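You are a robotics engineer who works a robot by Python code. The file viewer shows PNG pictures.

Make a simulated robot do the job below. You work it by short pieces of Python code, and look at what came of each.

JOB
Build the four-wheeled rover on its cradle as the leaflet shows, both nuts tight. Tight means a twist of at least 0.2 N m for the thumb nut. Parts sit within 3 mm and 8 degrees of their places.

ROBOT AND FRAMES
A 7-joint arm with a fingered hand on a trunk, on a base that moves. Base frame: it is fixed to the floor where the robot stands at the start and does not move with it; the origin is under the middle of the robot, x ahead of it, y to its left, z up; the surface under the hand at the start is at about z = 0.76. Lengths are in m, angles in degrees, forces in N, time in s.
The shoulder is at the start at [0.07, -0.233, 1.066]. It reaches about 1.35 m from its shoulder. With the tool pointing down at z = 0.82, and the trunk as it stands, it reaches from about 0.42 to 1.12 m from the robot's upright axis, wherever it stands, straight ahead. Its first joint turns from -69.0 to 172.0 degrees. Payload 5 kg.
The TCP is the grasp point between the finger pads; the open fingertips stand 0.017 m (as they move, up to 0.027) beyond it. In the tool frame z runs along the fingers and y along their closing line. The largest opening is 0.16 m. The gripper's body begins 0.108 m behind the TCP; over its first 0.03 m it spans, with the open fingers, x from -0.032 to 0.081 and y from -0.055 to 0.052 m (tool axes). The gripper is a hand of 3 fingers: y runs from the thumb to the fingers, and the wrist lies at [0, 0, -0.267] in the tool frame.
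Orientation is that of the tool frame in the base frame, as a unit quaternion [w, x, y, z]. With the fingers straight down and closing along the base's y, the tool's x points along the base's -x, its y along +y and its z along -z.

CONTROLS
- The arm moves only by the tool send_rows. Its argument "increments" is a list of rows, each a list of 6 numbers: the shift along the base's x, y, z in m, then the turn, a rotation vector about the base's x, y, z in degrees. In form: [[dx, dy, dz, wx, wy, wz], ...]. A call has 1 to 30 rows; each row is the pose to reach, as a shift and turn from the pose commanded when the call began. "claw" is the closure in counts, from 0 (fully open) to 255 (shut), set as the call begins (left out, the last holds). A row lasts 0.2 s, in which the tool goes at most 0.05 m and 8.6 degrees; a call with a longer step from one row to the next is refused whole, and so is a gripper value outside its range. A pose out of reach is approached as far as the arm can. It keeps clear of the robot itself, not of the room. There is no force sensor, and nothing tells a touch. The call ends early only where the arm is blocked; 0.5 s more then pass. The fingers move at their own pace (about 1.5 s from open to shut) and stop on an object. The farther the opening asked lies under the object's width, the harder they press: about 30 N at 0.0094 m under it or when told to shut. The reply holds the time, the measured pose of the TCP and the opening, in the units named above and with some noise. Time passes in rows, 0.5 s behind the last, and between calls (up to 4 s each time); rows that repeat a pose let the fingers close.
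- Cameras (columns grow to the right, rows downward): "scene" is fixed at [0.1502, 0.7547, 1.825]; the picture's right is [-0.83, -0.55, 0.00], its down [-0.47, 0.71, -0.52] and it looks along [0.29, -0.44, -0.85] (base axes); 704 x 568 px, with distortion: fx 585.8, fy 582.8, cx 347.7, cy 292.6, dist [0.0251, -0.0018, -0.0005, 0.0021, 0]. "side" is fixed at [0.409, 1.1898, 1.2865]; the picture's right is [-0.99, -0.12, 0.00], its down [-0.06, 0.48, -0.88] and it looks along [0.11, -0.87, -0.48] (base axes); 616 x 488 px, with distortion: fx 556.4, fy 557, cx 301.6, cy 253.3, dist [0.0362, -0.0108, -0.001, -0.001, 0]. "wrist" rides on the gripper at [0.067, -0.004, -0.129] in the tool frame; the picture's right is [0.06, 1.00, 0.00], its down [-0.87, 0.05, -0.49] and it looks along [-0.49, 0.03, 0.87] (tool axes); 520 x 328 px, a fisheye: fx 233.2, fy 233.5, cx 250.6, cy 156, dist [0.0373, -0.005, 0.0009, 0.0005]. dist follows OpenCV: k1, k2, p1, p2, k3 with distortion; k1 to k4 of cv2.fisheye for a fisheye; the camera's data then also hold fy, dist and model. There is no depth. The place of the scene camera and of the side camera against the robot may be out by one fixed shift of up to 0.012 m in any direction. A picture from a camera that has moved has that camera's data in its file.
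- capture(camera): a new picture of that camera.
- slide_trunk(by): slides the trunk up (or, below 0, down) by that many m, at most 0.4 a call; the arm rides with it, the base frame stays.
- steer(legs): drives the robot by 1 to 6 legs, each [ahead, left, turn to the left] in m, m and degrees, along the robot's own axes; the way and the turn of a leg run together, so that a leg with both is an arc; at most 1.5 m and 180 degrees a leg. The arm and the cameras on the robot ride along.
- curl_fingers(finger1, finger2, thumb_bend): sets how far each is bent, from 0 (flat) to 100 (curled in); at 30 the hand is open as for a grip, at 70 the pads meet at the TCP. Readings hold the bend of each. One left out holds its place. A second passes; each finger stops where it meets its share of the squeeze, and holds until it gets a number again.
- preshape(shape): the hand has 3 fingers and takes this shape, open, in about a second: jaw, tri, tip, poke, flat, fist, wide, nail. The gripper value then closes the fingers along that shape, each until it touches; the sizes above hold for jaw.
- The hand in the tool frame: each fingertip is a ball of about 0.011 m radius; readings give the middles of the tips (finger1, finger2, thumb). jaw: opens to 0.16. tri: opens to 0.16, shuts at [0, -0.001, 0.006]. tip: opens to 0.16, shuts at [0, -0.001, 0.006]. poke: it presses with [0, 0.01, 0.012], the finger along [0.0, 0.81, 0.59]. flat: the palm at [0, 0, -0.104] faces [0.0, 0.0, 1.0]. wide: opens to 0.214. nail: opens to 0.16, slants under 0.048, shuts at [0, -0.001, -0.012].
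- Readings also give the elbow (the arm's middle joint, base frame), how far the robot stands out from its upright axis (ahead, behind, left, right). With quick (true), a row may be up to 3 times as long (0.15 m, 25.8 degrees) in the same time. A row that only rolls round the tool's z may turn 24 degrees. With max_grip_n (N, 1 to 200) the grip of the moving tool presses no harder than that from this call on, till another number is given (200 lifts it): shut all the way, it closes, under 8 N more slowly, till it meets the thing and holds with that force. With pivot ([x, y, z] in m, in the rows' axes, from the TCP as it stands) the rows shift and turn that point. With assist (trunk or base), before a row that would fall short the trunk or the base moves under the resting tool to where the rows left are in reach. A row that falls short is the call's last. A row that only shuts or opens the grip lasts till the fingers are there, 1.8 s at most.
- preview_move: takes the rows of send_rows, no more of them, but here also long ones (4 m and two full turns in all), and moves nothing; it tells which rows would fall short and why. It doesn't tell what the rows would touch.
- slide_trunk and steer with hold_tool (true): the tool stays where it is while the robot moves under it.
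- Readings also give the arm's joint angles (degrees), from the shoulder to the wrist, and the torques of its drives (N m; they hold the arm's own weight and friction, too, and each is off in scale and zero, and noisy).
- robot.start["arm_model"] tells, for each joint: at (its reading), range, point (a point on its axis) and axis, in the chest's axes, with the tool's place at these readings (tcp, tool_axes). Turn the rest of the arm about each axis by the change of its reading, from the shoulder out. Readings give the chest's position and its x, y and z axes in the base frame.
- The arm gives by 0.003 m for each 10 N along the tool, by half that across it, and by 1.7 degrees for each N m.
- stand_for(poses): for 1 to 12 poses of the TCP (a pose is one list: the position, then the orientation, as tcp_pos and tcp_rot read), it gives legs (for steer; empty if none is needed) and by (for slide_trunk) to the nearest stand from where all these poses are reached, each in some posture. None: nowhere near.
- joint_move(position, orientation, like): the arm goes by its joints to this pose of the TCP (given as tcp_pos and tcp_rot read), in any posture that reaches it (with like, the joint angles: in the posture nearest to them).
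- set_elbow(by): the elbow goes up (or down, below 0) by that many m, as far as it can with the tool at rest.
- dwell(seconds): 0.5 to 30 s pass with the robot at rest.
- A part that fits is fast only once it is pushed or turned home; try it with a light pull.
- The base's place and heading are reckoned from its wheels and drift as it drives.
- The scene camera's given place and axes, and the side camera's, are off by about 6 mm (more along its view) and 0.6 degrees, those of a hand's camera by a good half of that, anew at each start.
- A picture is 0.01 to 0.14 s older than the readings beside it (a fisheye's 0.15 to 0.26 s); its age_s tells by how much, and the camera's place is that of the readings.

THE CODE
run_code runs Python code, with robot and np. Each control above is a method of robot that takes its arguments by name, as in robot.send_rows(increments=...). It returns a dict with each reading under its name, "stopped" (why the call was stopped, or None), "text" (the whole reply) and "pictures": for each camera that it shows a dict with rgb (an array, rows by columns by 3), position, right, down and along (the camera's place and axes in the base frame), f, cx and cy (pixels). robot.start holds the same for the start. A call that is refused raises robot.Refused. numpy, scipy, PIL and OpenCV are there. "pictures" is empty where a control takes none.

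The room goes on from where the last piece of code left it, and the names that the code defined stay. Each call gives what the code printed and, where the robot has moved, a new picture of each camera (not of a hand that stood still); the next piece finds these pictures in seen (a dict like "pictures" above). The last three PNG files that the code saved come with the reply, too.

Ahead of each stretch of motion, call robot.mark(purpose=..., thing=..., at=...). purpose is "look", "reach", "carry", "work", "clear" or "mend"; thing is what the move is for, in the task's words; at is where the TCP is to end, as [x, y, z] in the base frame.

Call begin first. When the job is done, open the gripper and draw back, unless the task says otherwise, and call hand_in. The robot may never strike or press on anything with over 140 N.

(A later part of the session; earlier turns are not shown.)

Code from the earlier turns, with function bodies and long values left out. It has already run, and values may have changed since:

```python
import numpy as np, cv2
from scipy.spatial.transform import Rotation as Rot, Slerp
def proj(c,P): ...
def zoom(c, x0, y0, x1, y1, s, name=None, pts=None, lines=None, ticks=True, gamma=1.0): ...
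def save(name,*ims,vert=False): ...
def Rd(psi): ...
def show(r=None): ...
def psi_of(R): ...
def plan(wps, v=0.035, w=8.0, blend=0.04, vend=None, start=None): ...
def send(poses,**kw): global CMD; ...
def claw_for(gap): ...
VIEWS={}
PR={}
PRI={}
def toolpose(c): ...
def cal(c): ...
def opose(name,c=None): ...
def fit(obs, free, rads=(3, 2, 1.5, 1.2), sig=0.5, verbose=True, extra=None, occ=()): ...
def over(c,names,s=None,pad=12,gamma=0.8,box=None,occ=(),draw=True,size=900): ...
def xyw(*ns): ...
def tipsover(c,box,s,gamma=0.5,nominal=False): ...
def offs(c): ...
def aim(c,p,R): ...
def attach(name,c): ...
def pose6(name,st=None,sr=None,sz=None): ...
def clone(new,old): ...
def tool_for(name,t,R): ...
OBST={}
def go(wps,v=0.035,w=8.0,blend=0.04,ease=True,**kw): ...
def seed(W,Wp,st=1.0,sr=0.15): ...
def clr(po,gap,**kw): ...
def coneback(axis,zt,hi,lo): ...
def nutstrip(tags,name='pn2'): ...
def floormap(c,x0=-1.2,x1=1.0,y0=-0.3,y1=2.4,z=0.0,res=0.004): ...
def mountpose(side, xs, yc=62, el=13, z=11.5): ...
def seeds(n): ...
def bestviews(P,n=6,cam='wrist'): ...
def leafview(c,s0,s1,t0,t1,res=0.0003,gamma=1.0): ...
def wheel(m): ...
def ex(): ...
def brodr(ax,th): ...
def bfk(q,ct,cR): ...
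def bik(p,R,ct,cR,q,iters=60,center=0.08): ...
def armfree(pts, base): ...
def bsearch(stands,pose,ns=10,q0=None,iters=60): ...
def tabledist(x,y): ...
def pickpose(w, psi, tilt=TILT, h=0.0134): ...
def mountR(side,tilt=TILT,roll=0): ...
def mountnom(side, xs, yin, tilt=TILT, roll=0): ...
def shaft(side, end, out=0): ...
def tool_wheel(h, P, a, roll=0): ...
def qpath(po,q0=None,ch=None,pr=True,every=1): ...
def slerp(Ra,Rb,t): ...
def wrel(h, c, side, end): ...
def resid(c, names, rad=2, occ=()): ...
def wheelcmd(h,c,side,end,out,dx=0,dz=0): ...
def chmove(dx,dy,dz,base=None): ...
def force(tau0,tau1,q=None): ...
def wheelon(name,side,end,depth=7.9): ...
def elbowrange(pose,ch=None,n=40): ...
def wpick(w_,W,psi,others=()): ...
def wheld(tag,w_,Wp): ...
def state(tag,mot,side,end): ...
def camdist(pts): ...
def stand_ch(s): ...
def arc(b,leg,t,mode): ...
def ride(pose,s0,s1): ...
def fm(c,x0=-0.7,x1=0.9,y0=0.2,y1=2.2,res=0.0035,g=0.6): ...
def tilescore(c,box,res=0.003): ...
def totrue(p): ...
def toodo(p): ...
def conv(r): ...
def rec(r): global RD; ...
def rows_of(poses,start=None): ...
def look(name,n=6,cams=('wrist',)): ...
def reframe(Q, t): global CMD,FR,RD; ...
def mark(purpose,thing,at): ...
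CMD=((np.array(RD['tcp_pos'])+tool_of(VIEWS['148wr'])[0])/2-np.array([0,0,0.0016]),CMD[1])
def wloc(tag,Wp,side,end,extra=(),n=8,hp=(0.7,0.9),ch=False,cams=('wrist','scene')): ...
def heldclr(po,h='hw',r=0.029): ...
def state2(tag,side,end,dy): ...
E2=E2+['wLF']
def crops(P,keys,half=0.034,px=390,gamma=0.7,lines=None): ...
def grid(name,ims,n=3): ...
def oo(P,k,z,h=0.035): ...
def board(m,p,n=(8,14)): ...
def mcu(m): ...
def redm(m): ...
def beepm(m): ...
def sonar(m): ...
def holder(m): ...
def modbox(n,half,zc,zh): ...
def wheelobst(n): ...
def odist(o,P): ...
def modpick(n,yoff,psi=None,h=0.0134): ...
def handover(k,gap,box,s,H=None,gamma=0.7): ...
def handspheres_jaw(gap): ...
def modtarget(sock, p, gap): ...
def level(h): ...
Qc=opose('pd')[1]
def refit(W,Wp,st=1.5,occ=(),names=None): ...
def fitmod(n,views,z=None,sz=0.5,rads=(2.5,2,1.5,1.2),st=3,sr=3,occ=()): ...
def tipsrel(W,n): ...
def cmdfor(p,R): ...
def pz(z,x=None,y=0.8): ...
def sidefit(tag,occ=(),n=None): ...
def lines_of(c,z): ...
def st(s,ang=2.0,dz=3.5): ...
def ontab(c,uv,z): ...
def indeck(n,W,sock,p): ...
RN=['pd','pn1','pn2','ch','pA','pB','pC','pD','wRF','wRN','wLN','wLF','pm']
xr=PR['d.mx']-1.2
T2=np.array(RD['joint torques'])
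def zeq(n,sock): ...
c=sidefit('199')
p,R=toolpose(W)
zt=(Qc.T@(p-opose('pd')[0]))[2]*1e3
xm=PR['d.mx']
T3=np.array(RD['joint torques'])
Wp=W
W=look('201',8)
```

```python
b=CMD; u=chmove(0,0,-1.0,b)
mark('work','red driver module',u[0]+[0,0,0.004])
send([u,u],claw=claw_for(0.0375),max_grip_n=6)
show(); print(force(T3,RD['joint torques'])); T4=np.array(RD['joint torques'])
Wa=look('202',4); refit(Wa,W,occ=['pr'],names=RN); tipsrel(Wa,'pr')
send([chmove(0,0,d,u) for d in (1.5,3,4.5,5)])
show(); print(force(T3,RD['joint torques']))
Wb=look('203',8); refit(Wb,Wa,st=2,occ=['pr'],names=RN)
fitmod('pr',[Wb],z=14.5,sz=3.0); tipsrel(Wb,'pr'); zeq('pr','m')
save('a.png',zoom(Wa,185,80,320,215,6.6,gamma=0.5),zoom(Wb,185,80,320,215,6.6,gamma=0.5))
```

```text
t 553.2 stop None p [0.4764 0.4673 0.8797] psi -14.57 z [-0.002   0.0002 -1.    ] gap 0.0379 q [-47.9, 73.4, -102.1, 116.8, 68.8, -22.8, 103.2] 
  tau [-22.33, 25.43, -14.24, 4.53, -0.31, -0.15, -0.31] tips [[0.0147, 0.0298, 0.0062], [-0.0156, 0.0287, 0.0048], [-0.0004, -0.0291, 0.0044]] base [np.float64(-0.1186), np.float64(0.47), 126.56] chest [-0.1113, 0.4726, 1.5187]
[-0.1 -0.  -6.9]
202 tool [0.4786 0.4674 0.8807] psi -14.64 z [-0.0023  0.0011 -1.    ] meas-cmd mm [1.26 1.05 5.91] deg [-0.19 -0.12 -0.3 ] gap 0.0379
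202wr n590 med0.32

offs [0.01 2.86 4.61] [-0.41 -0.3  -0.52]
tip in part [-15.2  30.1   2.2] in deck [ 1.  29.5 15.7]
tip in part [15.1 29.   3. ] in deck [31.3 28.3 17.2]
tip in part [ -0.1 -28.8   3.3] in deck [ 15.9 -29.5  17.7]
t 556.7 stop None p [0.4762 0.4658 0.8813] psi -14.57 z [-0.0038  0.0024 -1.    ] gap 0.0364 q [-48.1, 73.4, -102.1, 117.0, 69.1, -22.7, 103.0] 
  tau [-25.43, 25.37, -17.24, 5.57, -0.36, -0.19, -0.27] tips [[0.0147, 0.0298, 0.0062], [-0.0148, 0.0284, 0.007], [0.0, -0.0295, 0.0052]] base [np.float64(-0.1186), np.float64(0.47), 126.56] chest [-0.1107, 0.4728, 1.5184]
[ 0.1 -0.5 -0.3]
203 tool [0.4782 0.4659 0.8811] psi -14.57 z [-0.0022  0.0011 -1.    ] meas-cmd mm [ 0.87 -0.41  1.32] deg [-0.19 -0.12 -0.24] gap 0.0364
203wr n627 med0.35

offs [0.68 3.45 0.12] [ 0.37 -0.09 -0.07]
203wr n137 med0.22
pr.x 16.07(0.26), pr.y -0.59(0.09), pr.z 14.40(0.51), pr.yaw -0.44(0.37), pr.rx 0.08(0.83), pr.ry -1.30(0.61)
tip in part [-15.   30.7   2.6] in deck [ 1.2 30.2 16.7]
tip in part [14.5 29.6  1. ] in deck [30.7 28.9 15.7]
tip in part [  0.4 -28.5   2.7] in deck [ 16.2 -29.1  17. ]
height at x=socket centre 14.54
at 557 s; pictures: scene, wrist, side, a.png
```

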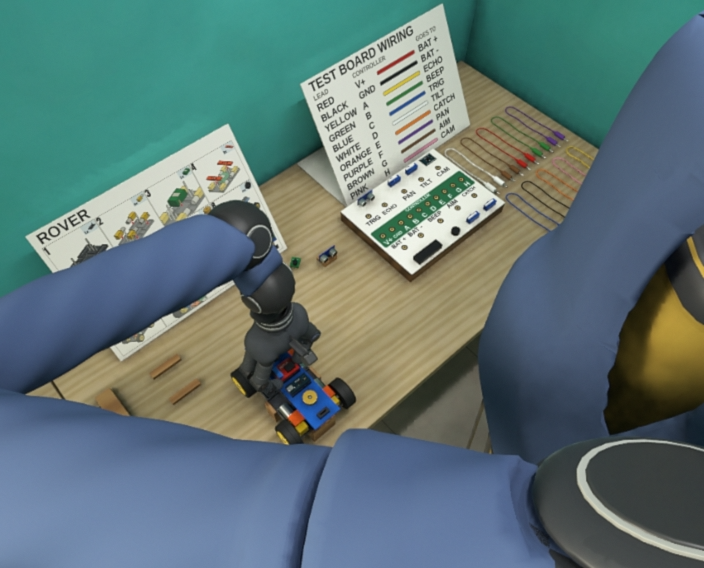

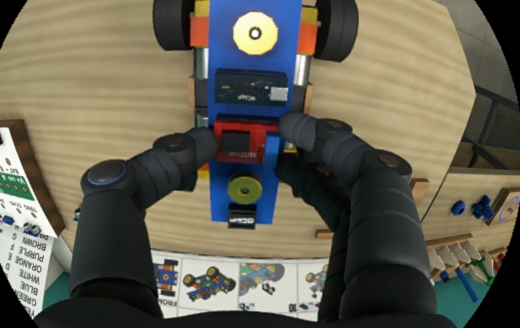

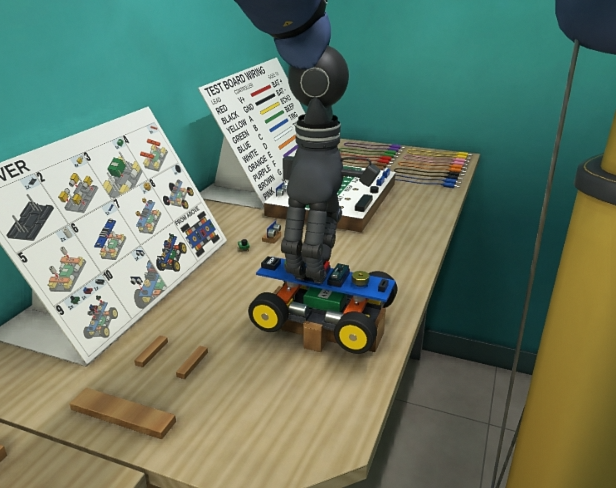

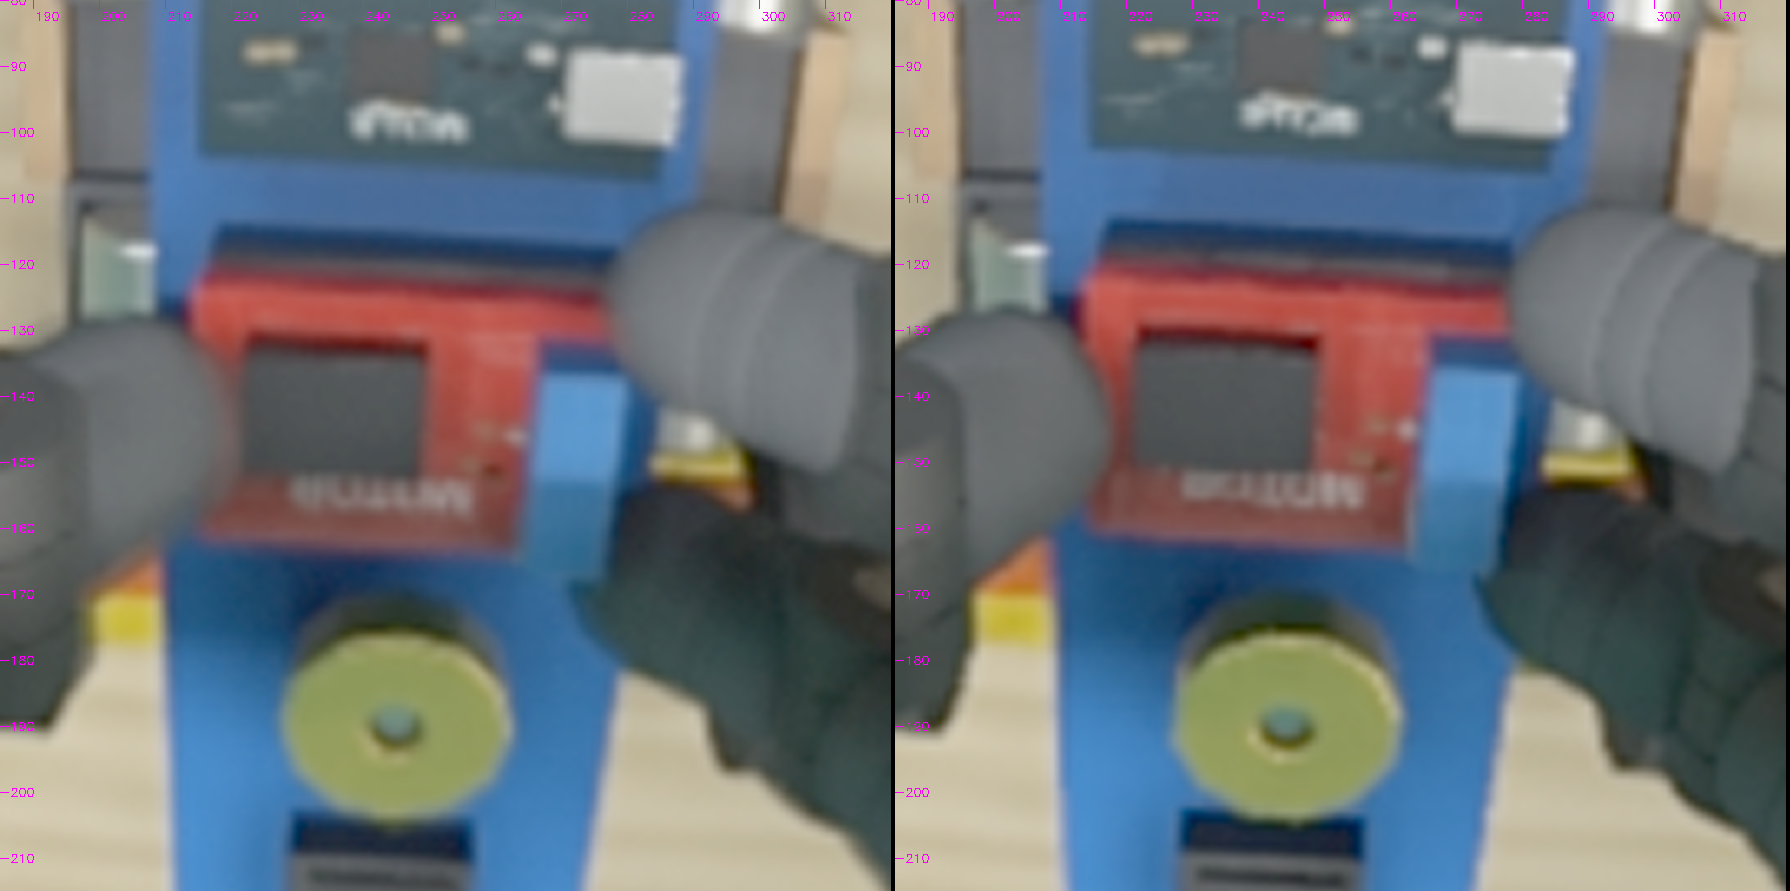

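```python
send([chmove(0,0,d,u) for d in (6,7,7.3)])
show(); print(force(T3,RD['joint torques']))
Wc=look('204',8); look('204',10,('side',)); refit(Wc,Wb,st=2,occ=['pr'],names=RN)
fitmod('pr',[Wc],z=14.5,sz=3.0); tipsrel(Wc,'pr'); zeq('pr','m')
save('a.png',zoom(Wb,185,80,320,215,6.6,gamma=0.5),zoom(Wc,185,80,320,215,6.6,gamma=0.5))
d=VIEWS['204si']['rgb'].astype(int)-VIEWS['200si']['rgb'].astype(int)
save('b.png',cv2.resize(np.clip(128+3*d,0,255).astype(np.uint8)[230:370,230:420],None,fx=5,fy=5,interpolation=cv2.INTER_CUBIC))
```

```text
t 557.6 stop None p [0.4762 0.4654 0.885 ] psi -14.57 z [-0.002   0.0002 -1.    ] gap 0.0345 q [-48.3, 73.5, -102.1, 117.2, 69.4, -22.6, 102.7] 
  tau [-24.56, 25.76, -17.16, 5.21, -0.49, -0.04, -0.24] tips [[0.0147, 0.0298, 0.0062], [-0.0148, 0.0284, 0.007], [0.0, -0.0289, 0.0052]] base [np.float64(-0.1186), np.float64(0.47), 126.56] chest [-0.1108, 0.4728, 1.5185]
[-0.1 -0.7 -1.1]
204 tool [0.478  0.4658 0.8832] psi -14.63 z [-0.0036  0.0008 -1.    ] meas-cmd mm [ 0.67 -0.51  1.13] deg [-0.2  -0.04 -0.3 ] gap 0.0345
204wr n627 med0.35

offs [-0.03  2.06  1.3 ] [ 0.56 -0.07 -0.12]
204wr n129 med0.19
pr.x 15.93(0.26), pr.y -0.72(0.09), pr.z 14.72(0.54), pr.yaw -0.38(0.38), pr.rx 0.72(0.87), pr.ry -1.09(0.64)
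tip in part [-15.1  29.4   5.5] in deck [ 0.9 28.7 20.3]
tip in part [14.4 28.3  3.9] in deck [30.4 27.4 19.3]
tip in part [  0.2 -29.2   6.1] in deck [ 15.8 -30.   20.4]
height at x=socket centre 14.62
at 558 s; pictures: scene, wrist, side, a.png, b.png
```

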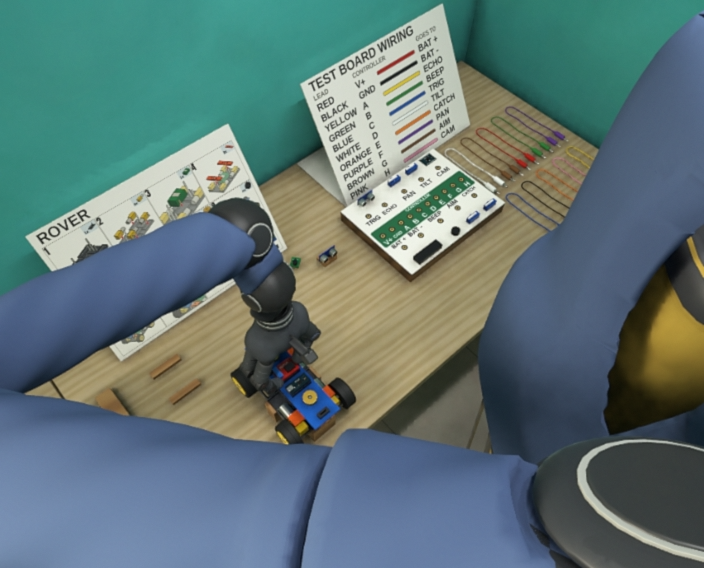

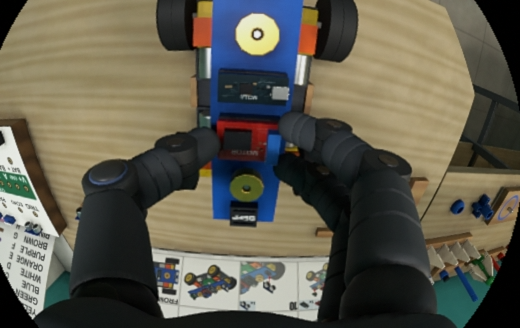

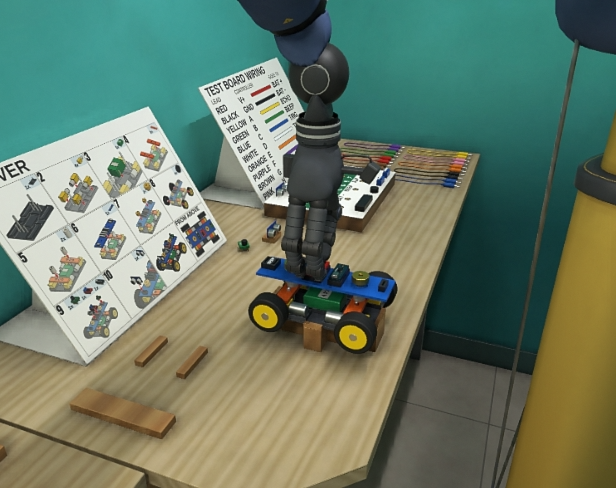

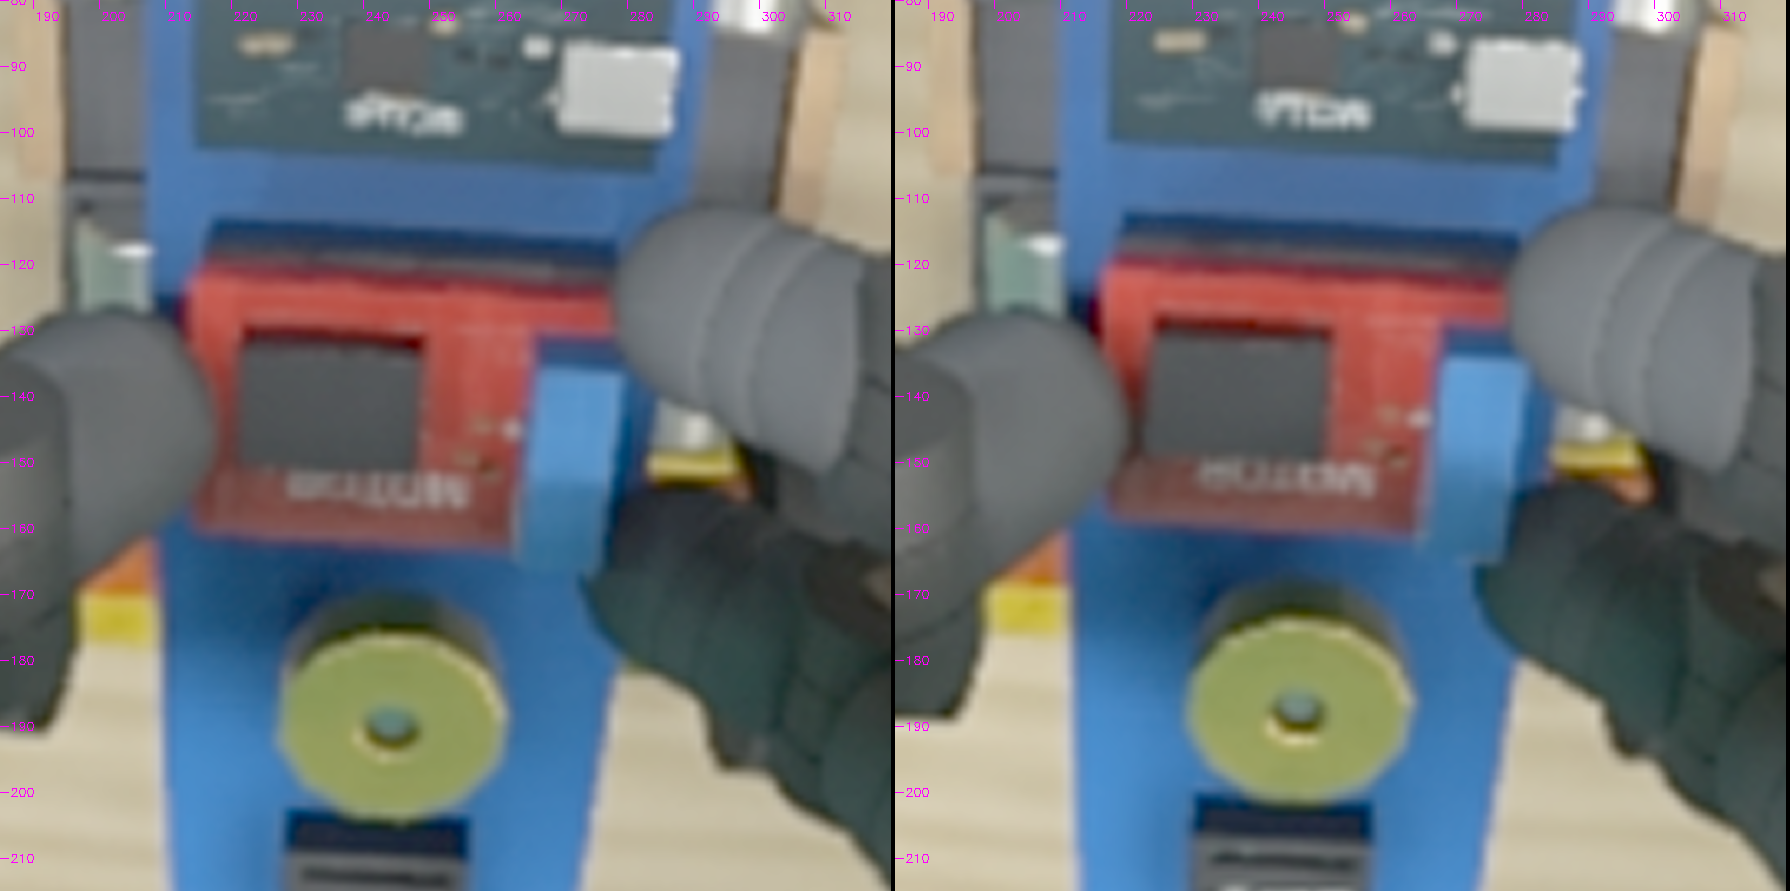

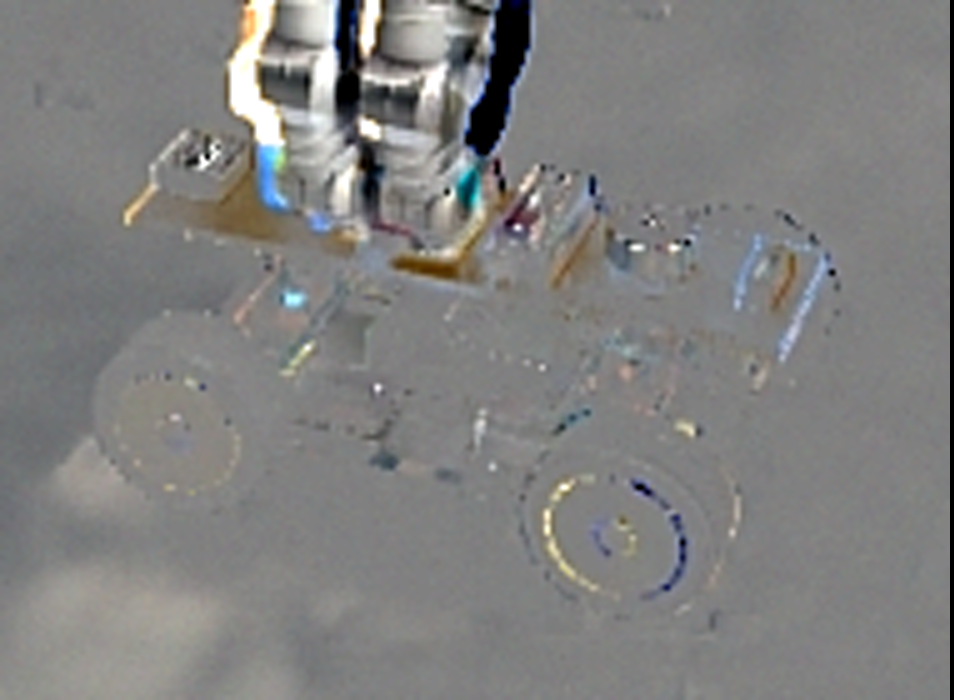

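```python
for k,v in dict(x=PR['d.mx'],y=-0.5,z=14.4,yaw=-0.2,rx=0,ry=0).items(): PR['pr.'+k]=v
E2.append('pr'); RN.append('pr'); OBST.pop('red',None)
pb,Rb=modpick('beep',1.0,h=0.0125); pb[2]=0.7787; print(pb,psi_of(Rb))
dpv=np.array([0.3,1.7,2.6])*1e-3; dRv=Rot.from_rotvec(np.radians([0.0,-0.25,-0.3])).as_matrix()
hov=cmdfor(pb+[0,0,0.032],Rb); b=CMD
wps=[(b[0]+[0,0,0.028],b[1]),(np.array([0.52,0.41,0.915]),Rd(-6)),(hov[0]+[-0.012,0.02,0.045],slerp(Rd(0),hov[1],0.9)),(hov[0]+[0,0,0.012],hov[1]),hov]
po=plan(wps,v=0.04,w=8,blend=0.04); print(len(po)); clr(po[1:]+[(pb,Rb)],0.042,skip=('beep',)); qpath(po,every=4)
mark('reach','beeper module',hov[0])
go(wps,v=0.04,w=8,blend=0.04,claw=claw_for(0.042),max_grip_n=30)
show()
W=look('205',8); look('205',12,('side','scene'))
vn=seed(W,VIEWS['187wr'],1.0)
save('a.png',over(W,['beep','son','hol'],box=(130,60,330,200),gamma=0.6))
```

```text
[0.6475 0.218  0.7787] 23.551525273269704
14
{'leaf': (15.1, 13, 24), 'leafbase': (16.2, 13, 24), 'skM': (27.6, 0, 0), 'skB': (27.9, 2, 12), 'stud2': (22.6, 0, 12)} rows 14 ik err 0.0000 margin (7.7, 4, array([ -54.,   62., -106.,   98.,   76.,  -18.,   88.])) q end [ -56.   46. -103.   68.   70.  -17.   86.]
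0 [0.477 0.466 0.894] [ -48.   74. -104.  118.   70.  -22.  102.] dq 2 e 0.0000 m 14 free 0.358 elb [0.55 0.86 1.4 ]
4 [0.551 0.363 0.898] [ -52.   65. -108.  104.   77.  -19.   91.] dq 5 e 0.0000 m 7 free 0.292 elb [0.56 0.78 1.36]
8 [0.63  0.245 0.854] [ -57.   51. -107.   80.   76.  -18.   82.] dq 7 e 0.0000 m 8 free 0.188 elb [0.56 0.65 1.32]
12 [0.647 0.216 0.809] [ -57.   47. -105.   70.   73.  -17.   85.] dq 0 e 0.0000 m 9 free 0.148 elb [0.55 0.61 1.3 ]
13 [0.647 0.216 0.808] [ -57.   47. -105.   70.   73.  -17.   85.] dq 0 e 0.0000 m 9 free 0.148 elb [0.55 0.61 1.3 ]
t 560.9 stop None p [0.6459 0.2161 0.8104] psi 23.54 z [-0.0019 -0.0005 -1.    ] gap 0.0416 q [-56.3, 46.6, -106.0, 70.7, 73.1, -18.2, 84.6] 
  tau [-46.49, 16.76, -17.87, 4.45, -0.32, -0.12, -0.27] tips [[0.0159, 0.0307, 0.0063], [-0.0153, 0.03, 0.0055], [-0.0002, -0.0328, 0.0052]] base [np.float64(-0.1187), np.float64(0.47), 126.56] chest [-0.1087, 0.4696, 1.5197]
205 tool [0.6491 0.2174 0.8106] psi 23.66 z [-0.0005  0.0006 -1.    ] meas-cmd mm [1.84 1.09 2.49] deg [ 0.03 -0.22 -0.19] gap 0.0416
at 561 s; pictures: scene, wrist, side, a.png
```

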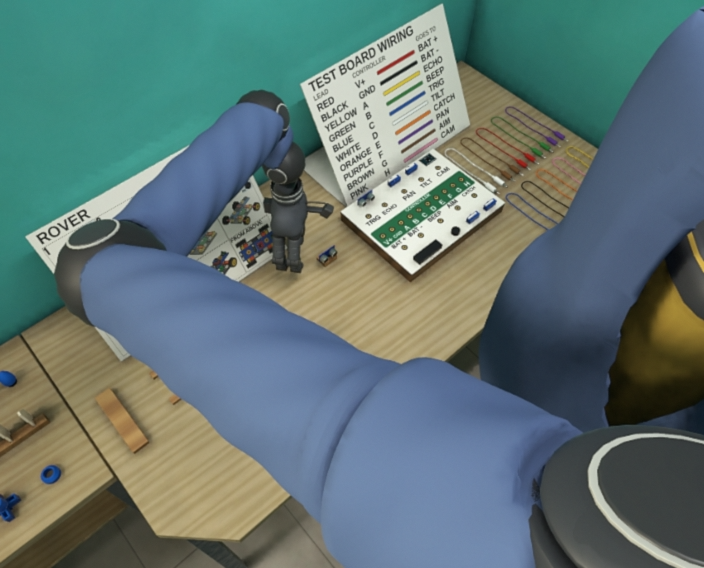

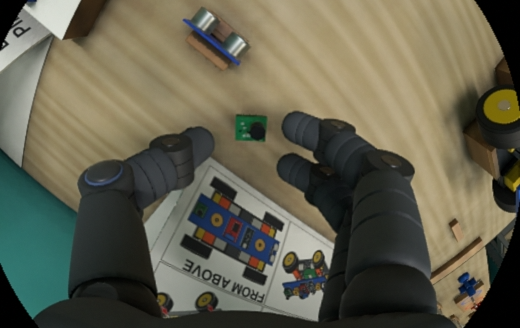

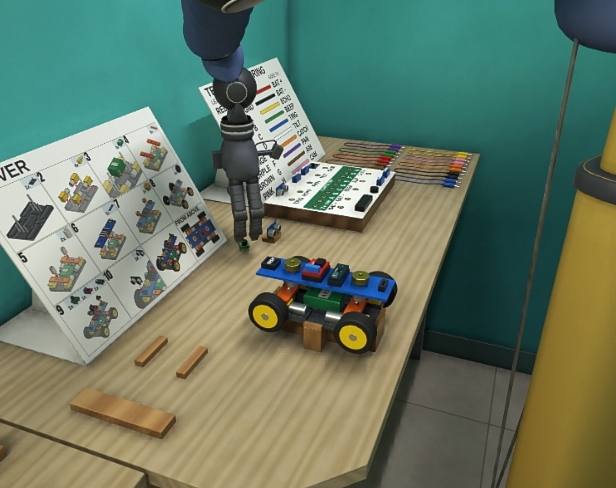

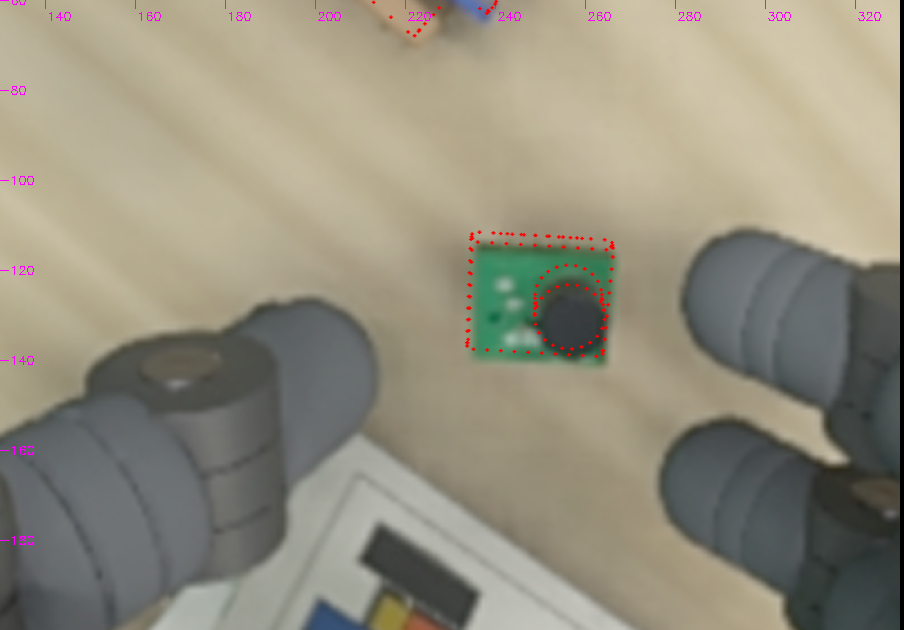

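```python
for k in('bp.bx','bp.by','bp.br'): PRI[k]=(PR[k],1.0)
fit([(W,['beep'])],xyw('beep')+['bp.bx','bp.by'],rads=(4,3,2,1.5,1.2))
fit([(W,['son','hol'])],xyw('son')+xyw('hol'),rads=(4,3,2,1.5,1.2))
save('a.png',over(W,['beep'],box=(215,100,285,155),gamma=0.6,size=700),over(W,['son','hol'],box=(170,0,270,80),gamma=0.6,size=700))
# rectify the leaflet's last panel
o,e1,e2=[np.array(x) for x in OBST['leaf'][1:]]; u1=e1/np.linalg.norm(e1); u2=e2/np.linalg.norm(e2)
a,bb=np.meshgrid(np.linspace(0.125,0.0,900),np.linspace(0.10,0.0,720))
Pp=o+a[...,None]*u1+bb[...,None]*u2+0.002*np.array([0.965,-0.259,0]); uv=proj(cal(W),Pp.reshape(-1,3)).reshape(720,900,2).astype(np.float32)
im=cv2.remap(W['rgb'],uv[...,0],uv[...,1],cv2.INTER_CUBIC); save('b.png',(255*(im/255.)**0.6).astype(np.uint8))
save('c.png',zoom(VIEWS['205si'],245,245,405,360,7,gamma=0.6))
```

```text
205wr n113 med0.22
beep.x 648.43(0.11), beep.y 220.27(0.09), beep.yaw 24.07(0.60), bp.bx -0.87(0.21), bp.by 5.13(0.16)
205wr n196 med0.34
son.x 599.70(0.05), son.y 168.47(0.11), son.yaw -14.62(0.21), hol.x 599.27(0.10), hol.y 168.59(0.18), hol.yaw -14.67(0.42)
at 561 s; pictures: a.png, b.png, c.png
```

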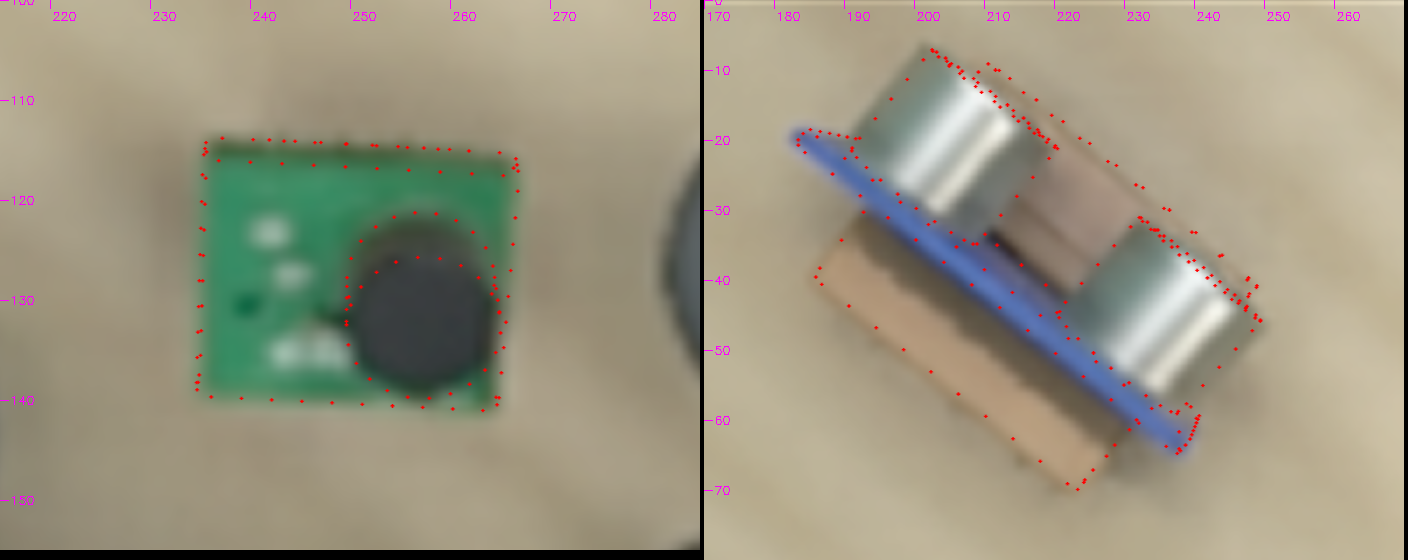

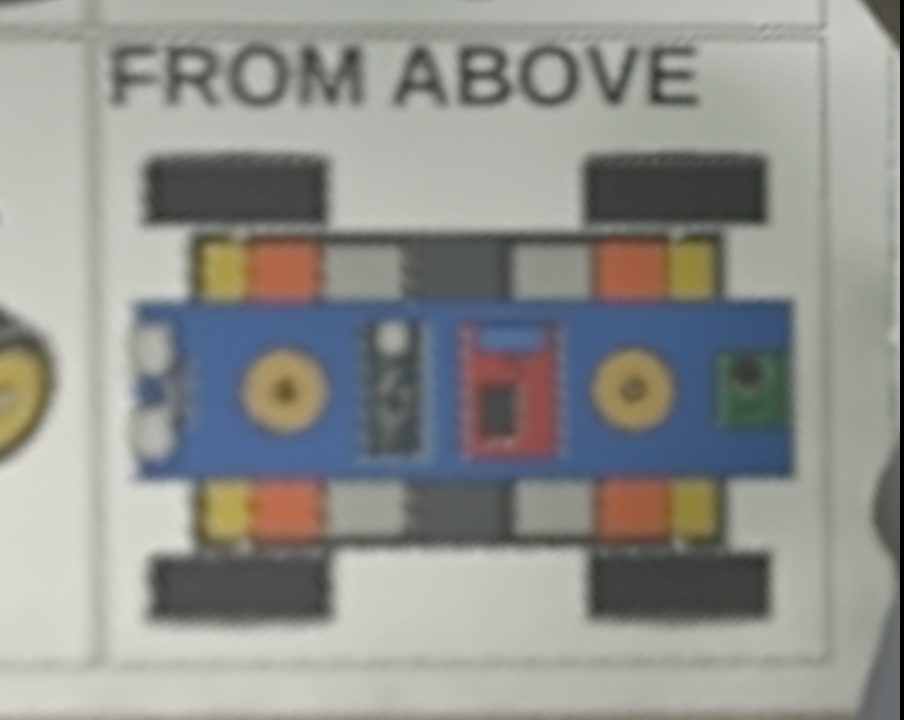

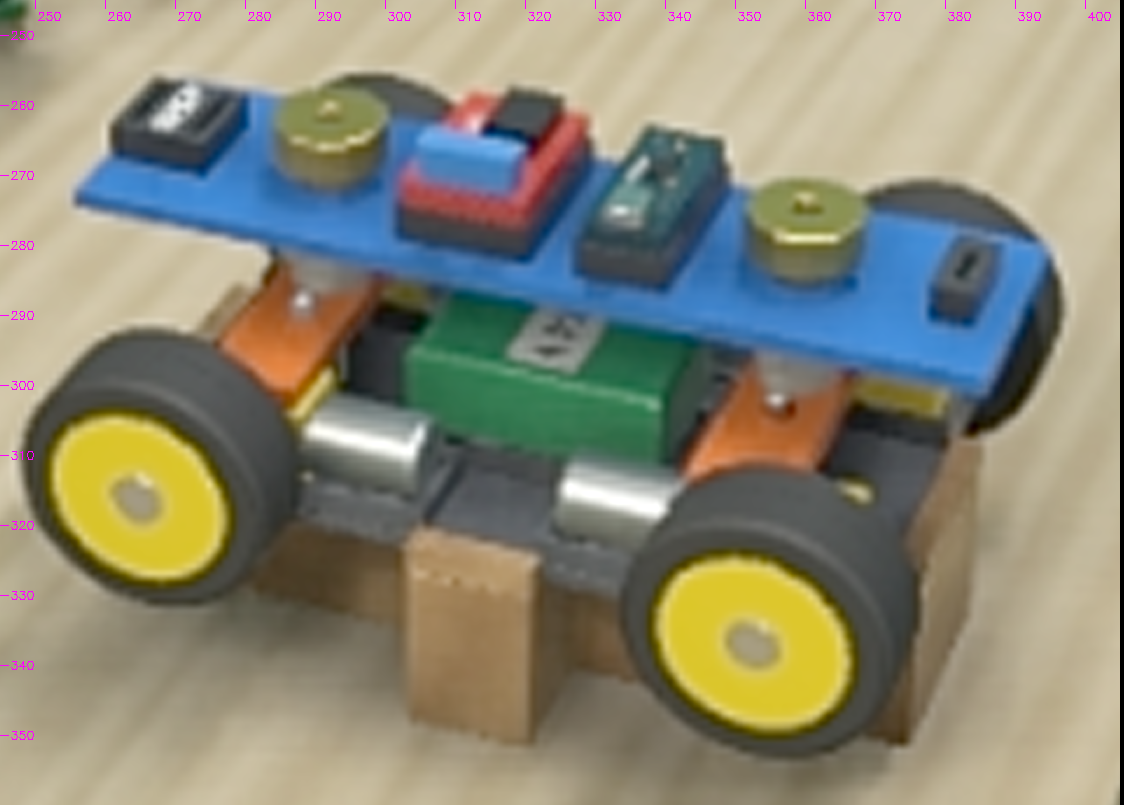

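```python
pb,Rb=modpick('beep',0.45,h=0.0125); pb[2]=0.7788
g=aim(W,pb,Rb); print(g[0],CMD[0])
mark('reach','beeper module',g[0])
T0=np.array(RD['joint torques']); a=CMD
send([(a[0]+(g[0]-a[0])*np.array([sx,sx,s]),slerp(a[1],g[1],sx)) for sx,s in ((0.35,0.15),(0.75,0.4),(1,0.65),(1,0.83),(1,0.94),(1,1))],claw=claw_for(0.031))
show(); print(force(T0,RD['joint torques']))
Wp=W; W=look('206',8); vn=seed(W,Wp,1.0)
fit([(W,['beep','son','hol'])],vn,rads=(3,2,1.5,1.2))
print('offs',offs(W)[0]*1e3,np.degrees(Rot.from_matrix(offs(W)[1]).as_rotvec())); tipsrel(W,'beep')
save('a.png',over(W,['beep'],box=(180,95,320,190),gamma=0.6))
```

```text
[0.6483 0.2184 0.776 ] [0.6472 0.2163 0.8081]
t 562.4 stop None p [0.6461 0.2183 0.779 ] psi 24.10 z [ 0.0014 -0.0058 -1.    ] gap 0.0306 q [-54.2, 45.5, -106.2, 68.0, 70.1, -18.6, 86.7] 
  tau [-45.68, 18.11, -17.6, 4.43, -0.25, -0.2, -0.32] tips [[0.0147, 0.0256, 0.0054], [-0.0147, 0.025, 0.0065], [0.0004, -0.0271, 0.005]] base [np.float64(-0.1186), np.float64(0.47), 126.56] chest [-0.1096, 0.4699, 1.5222]
[ 0.2  0.6 -0.3]
206 tool [0.6489 0.2204 0.7774] psi 24.17 z [ 0.0004 -0.0053 -1.    ] meas-cmd mm [0.65 1.96 1.35] deg [-0.27 -0.24 -0.08] gap 0.0306
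206wr n292 med0.35

offs [-0.4431  2.5382  2.866 ] [-0.2321 -0.3201 -0.1152]
tip in part [-15.   26.4   0.8] in deck [ 215.8 -186.7  -84. ]
tip in part [14.4 25.8 -0.3] in deck [ 239.1 -168.7  -85.1]
tip in part [ -0.7 -26.3   1.4] in deck [ 260.  -218.8  -83.4]
at 562 s; pictures: scene, wrist, side, a.png
```

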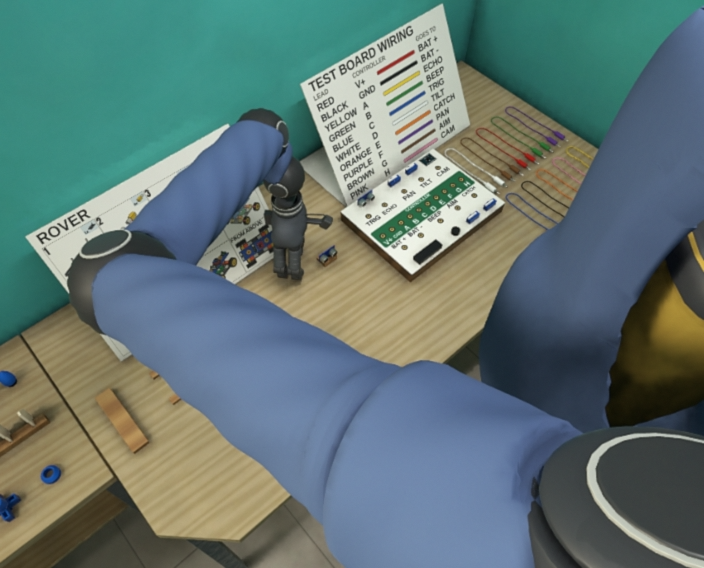

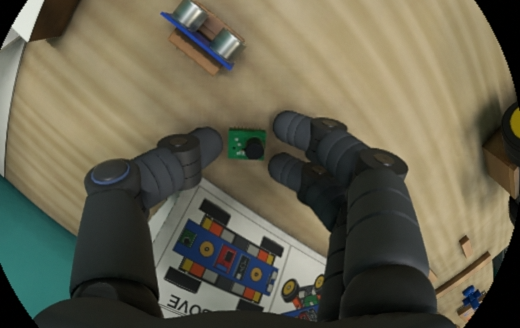

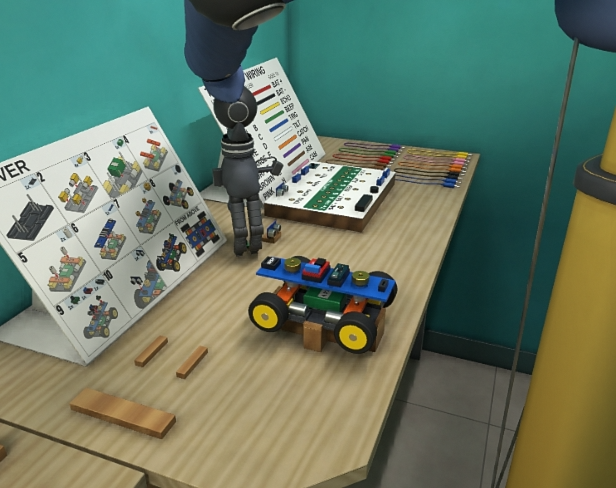

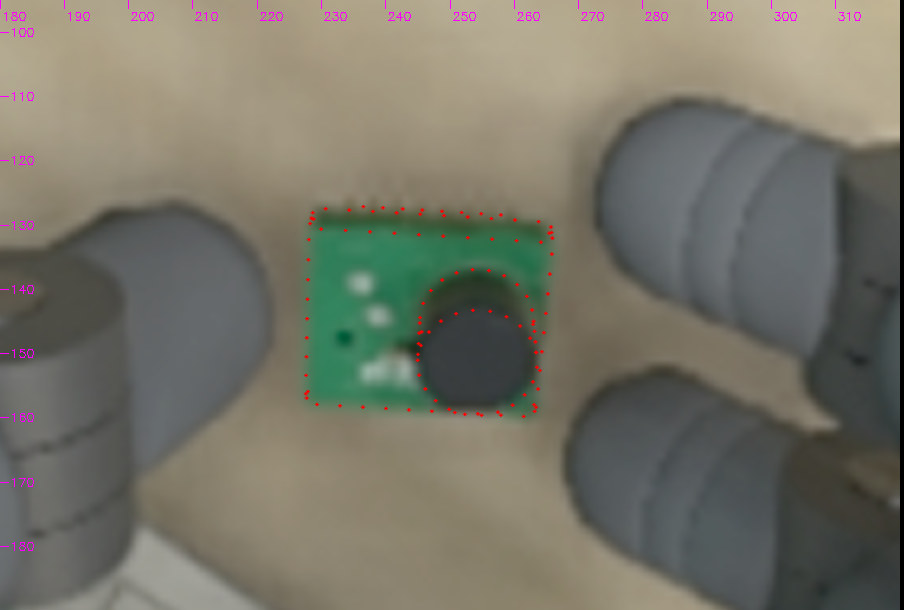

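```python
b=CMD; T0=np.array(RD['joint torques'])
send([b,b],claw=claw_for(0.0178),max_grip_n=5)
show(); print(force(T0,RD['joint torques']))
Wp=W; W=look('207',8); vn=seed(W,Wp,0.5)
clone('hb','beep'); attach('hb',Wp)
fit([(W,['son','hol'])],vn,rads=(3,2,1.5,1.2))
fit([(W,['hb'])],pose6('hb',2,1.5),rads=(3,2,1.5,1.2))
print('offs',offs(W)[0]*1e3); tipsrel(W,'hb')
save('a.png',over(W,['hb'],box=(180,95,320,190),gamma=0.6),tipsover(W,(180,95,320,190),6.4))
```

```text
t 563.3 stop None p [0.646  0.2187 0.7789] psi 24.10 z [ 0.0014 -0.0058 -1.    ] gap 0.0213 q [-54.2, 45.5, -106.2, 68.1, 70.1, -18.6, 86.6] 
  tau [-47.28, 17.84, -17.13, 4.08, -0.37, -0.08, -0.11] tips [[0.0145, 0.0212, 0.0061], [-0.0153, 0.0211, 0.0054], [0.0002, -0.0209, 0.0041]] base [np.float64(-0.1187), np.float64(0.47), 126.56] chest [-0.1097, 0.47, 1.5222]
[ 0.  -0.4  0.6]
207 tool [0.6487 0.2207 0.7772] psi 24.20 z [ 0.0007 -0.0045 -1.    ] meas-cmd mm [0.47 2.26 1.2 ] deg [-0.23 -0.26 -0.06] gap 0.0213
207wr n185 med0.42

207wr n98 med0.30
hb.x -0.02(0.40), hb.y 0.16(0.10), hb.z -5.50(0.76), hb.yaw -1.12(0.62), hb.rx 0.64(0.82), hb.ry -0.69(0.74)
offs [-0.4947  2.4385  2.0205]
tip in part [-14.9  20.7  -0.7] in deck [ 218.7 -190.1  -85.6]
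tip in part [14.9 21.2 -0.3] in deck [ 242.  -171.5  -84.8]
tip in part [  0.2 -21.    1.6] in deck [ 256.2 -214.   -83.4]
at 563 s; pictures: scene, wrist, side, a.png
```

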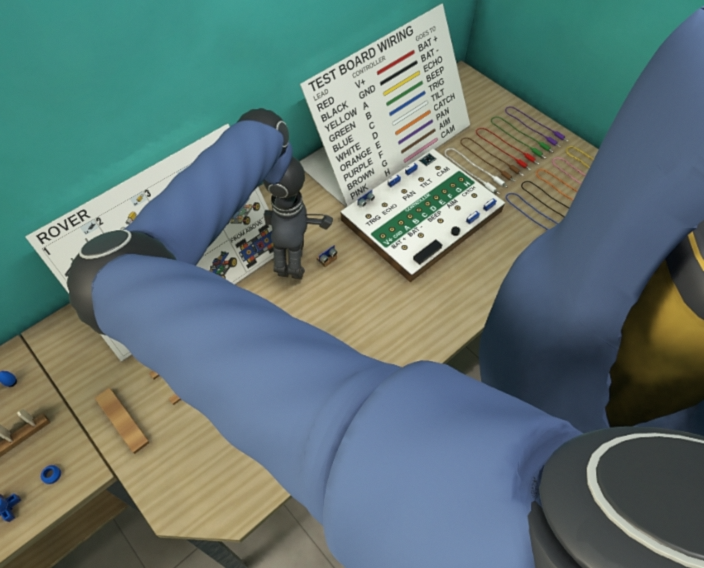

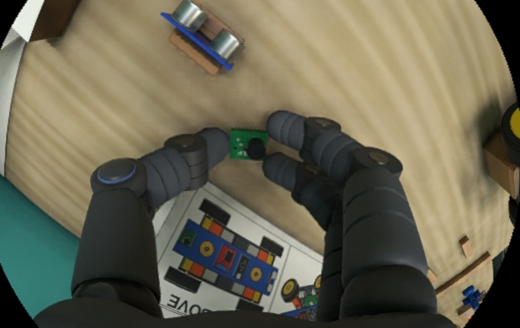

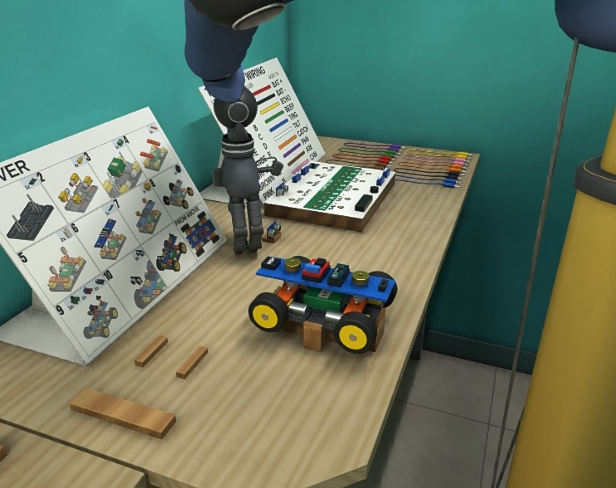

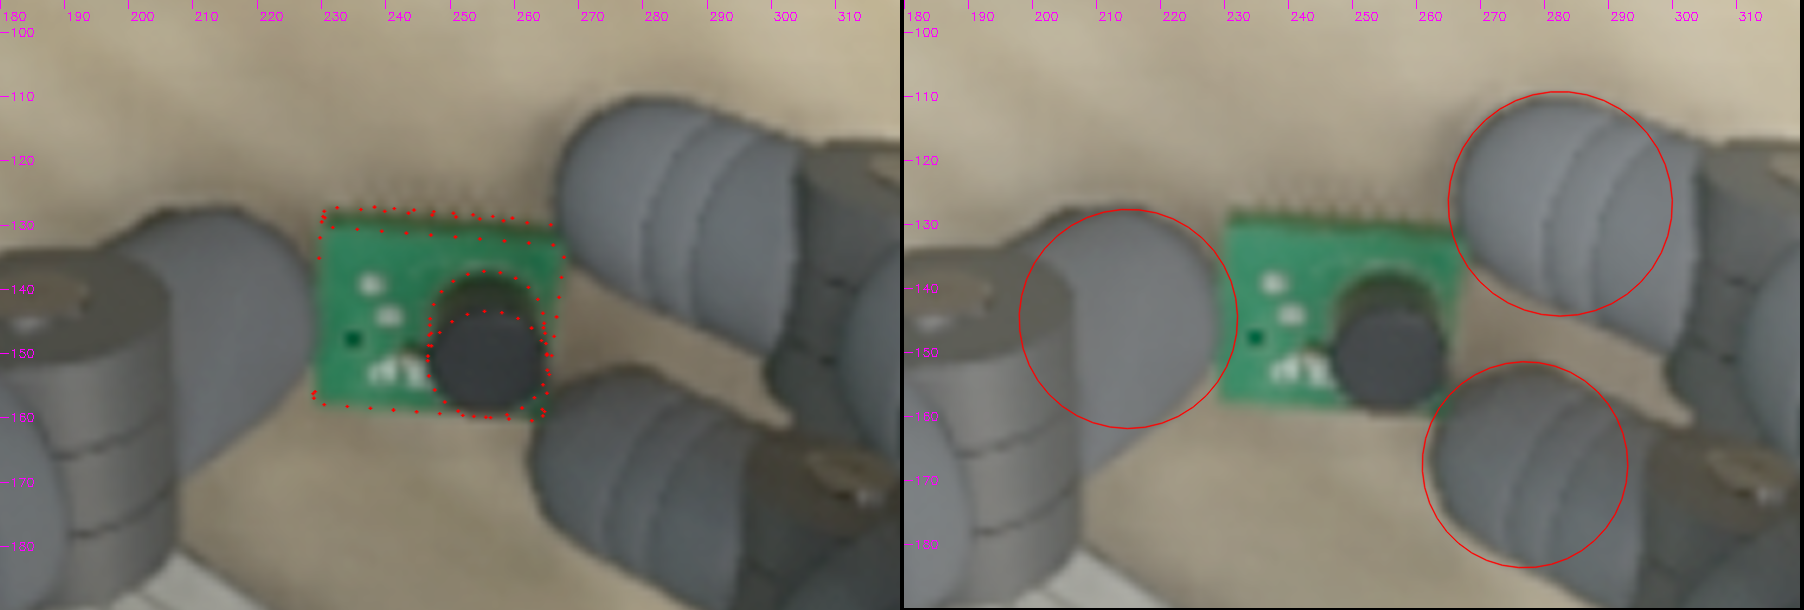

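```python
b=CMD
t,Rt=modtarget('b','bp',5.0); pT,RT=tool_for('hb',t,Rt); print(pT,psi_of(RT))
mark('carry','beeper module',pT)
send([(b[0]+np.array([-0.001*s,0.001*s,0.02*s]),b[1]) for s in (0,0.15,0.55,1.0)])
show()
Wp=W; W=look('208',8); vn=seed(W,Wp,0.7)
fit([(W,['hb'])],pose6('hb',2,2.5),rads=(3,2,1.5,1.2)); tipsrel(W,'hb')
save('a.png',zoom(Wp,190,100,310,185,7,gamma=0.6),over(W,['hb'],box=(190,100,310,185),gamma=0.6,size=840))
```

```text
[0.5503 0.4504 0.8882] -13.512651117728845
t 564.6 stop None p [0.6463 0.2188 0.798 ] psi 24.10 z [ 0.0014 -0.0058 -1.    ] gap 0.021 q [-55.2, 46.5, -106.2, 70.3, 71.6, -18.5, 85.0] 
  tau [-47.07, 17.51, -18.09, 3.42, -0.27, -0.05, -0.19] tips [[0.0156, 0.0196, 0.0066], [-0.0153, 0.0211, 0.0054], [0.0002, -0.0209, 0.0041]] base [np.float64(-0.1187), np.float64(0.47), 126.56] chest [-0.1094, 0.47, 1.5222]
208 tool [0.6465 0.2194 0.7982] psi 24.21 z [ 0.0009 -0.006  -1.    ] meas-cmd mm [-0.75 -0.04  2.16] deg [-0.31 -0.28 -0.04] gap 0.021
208wr n97 med0.25
hb.x 0.46(0.41), hb.y 0.68(0.10), hb.z -5.85(0.76), hb.yaw -1.75(0.76), hb.rx -0.46(0.85), hb.ry -0.59(0.82)
tip in part [-16.6  18.4  -0.4] in deck [ 217.6 -191.4  -66. ]
tip in part [14.2 20.9  0.5] in deck [ 240.7 -170.8  -64.9]
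tip in part [  0.  -21.6   1.6] in deck [ 255.  -213.2  -63.3]
at 565 s; pictures: scene, wrist, side, a.png
```

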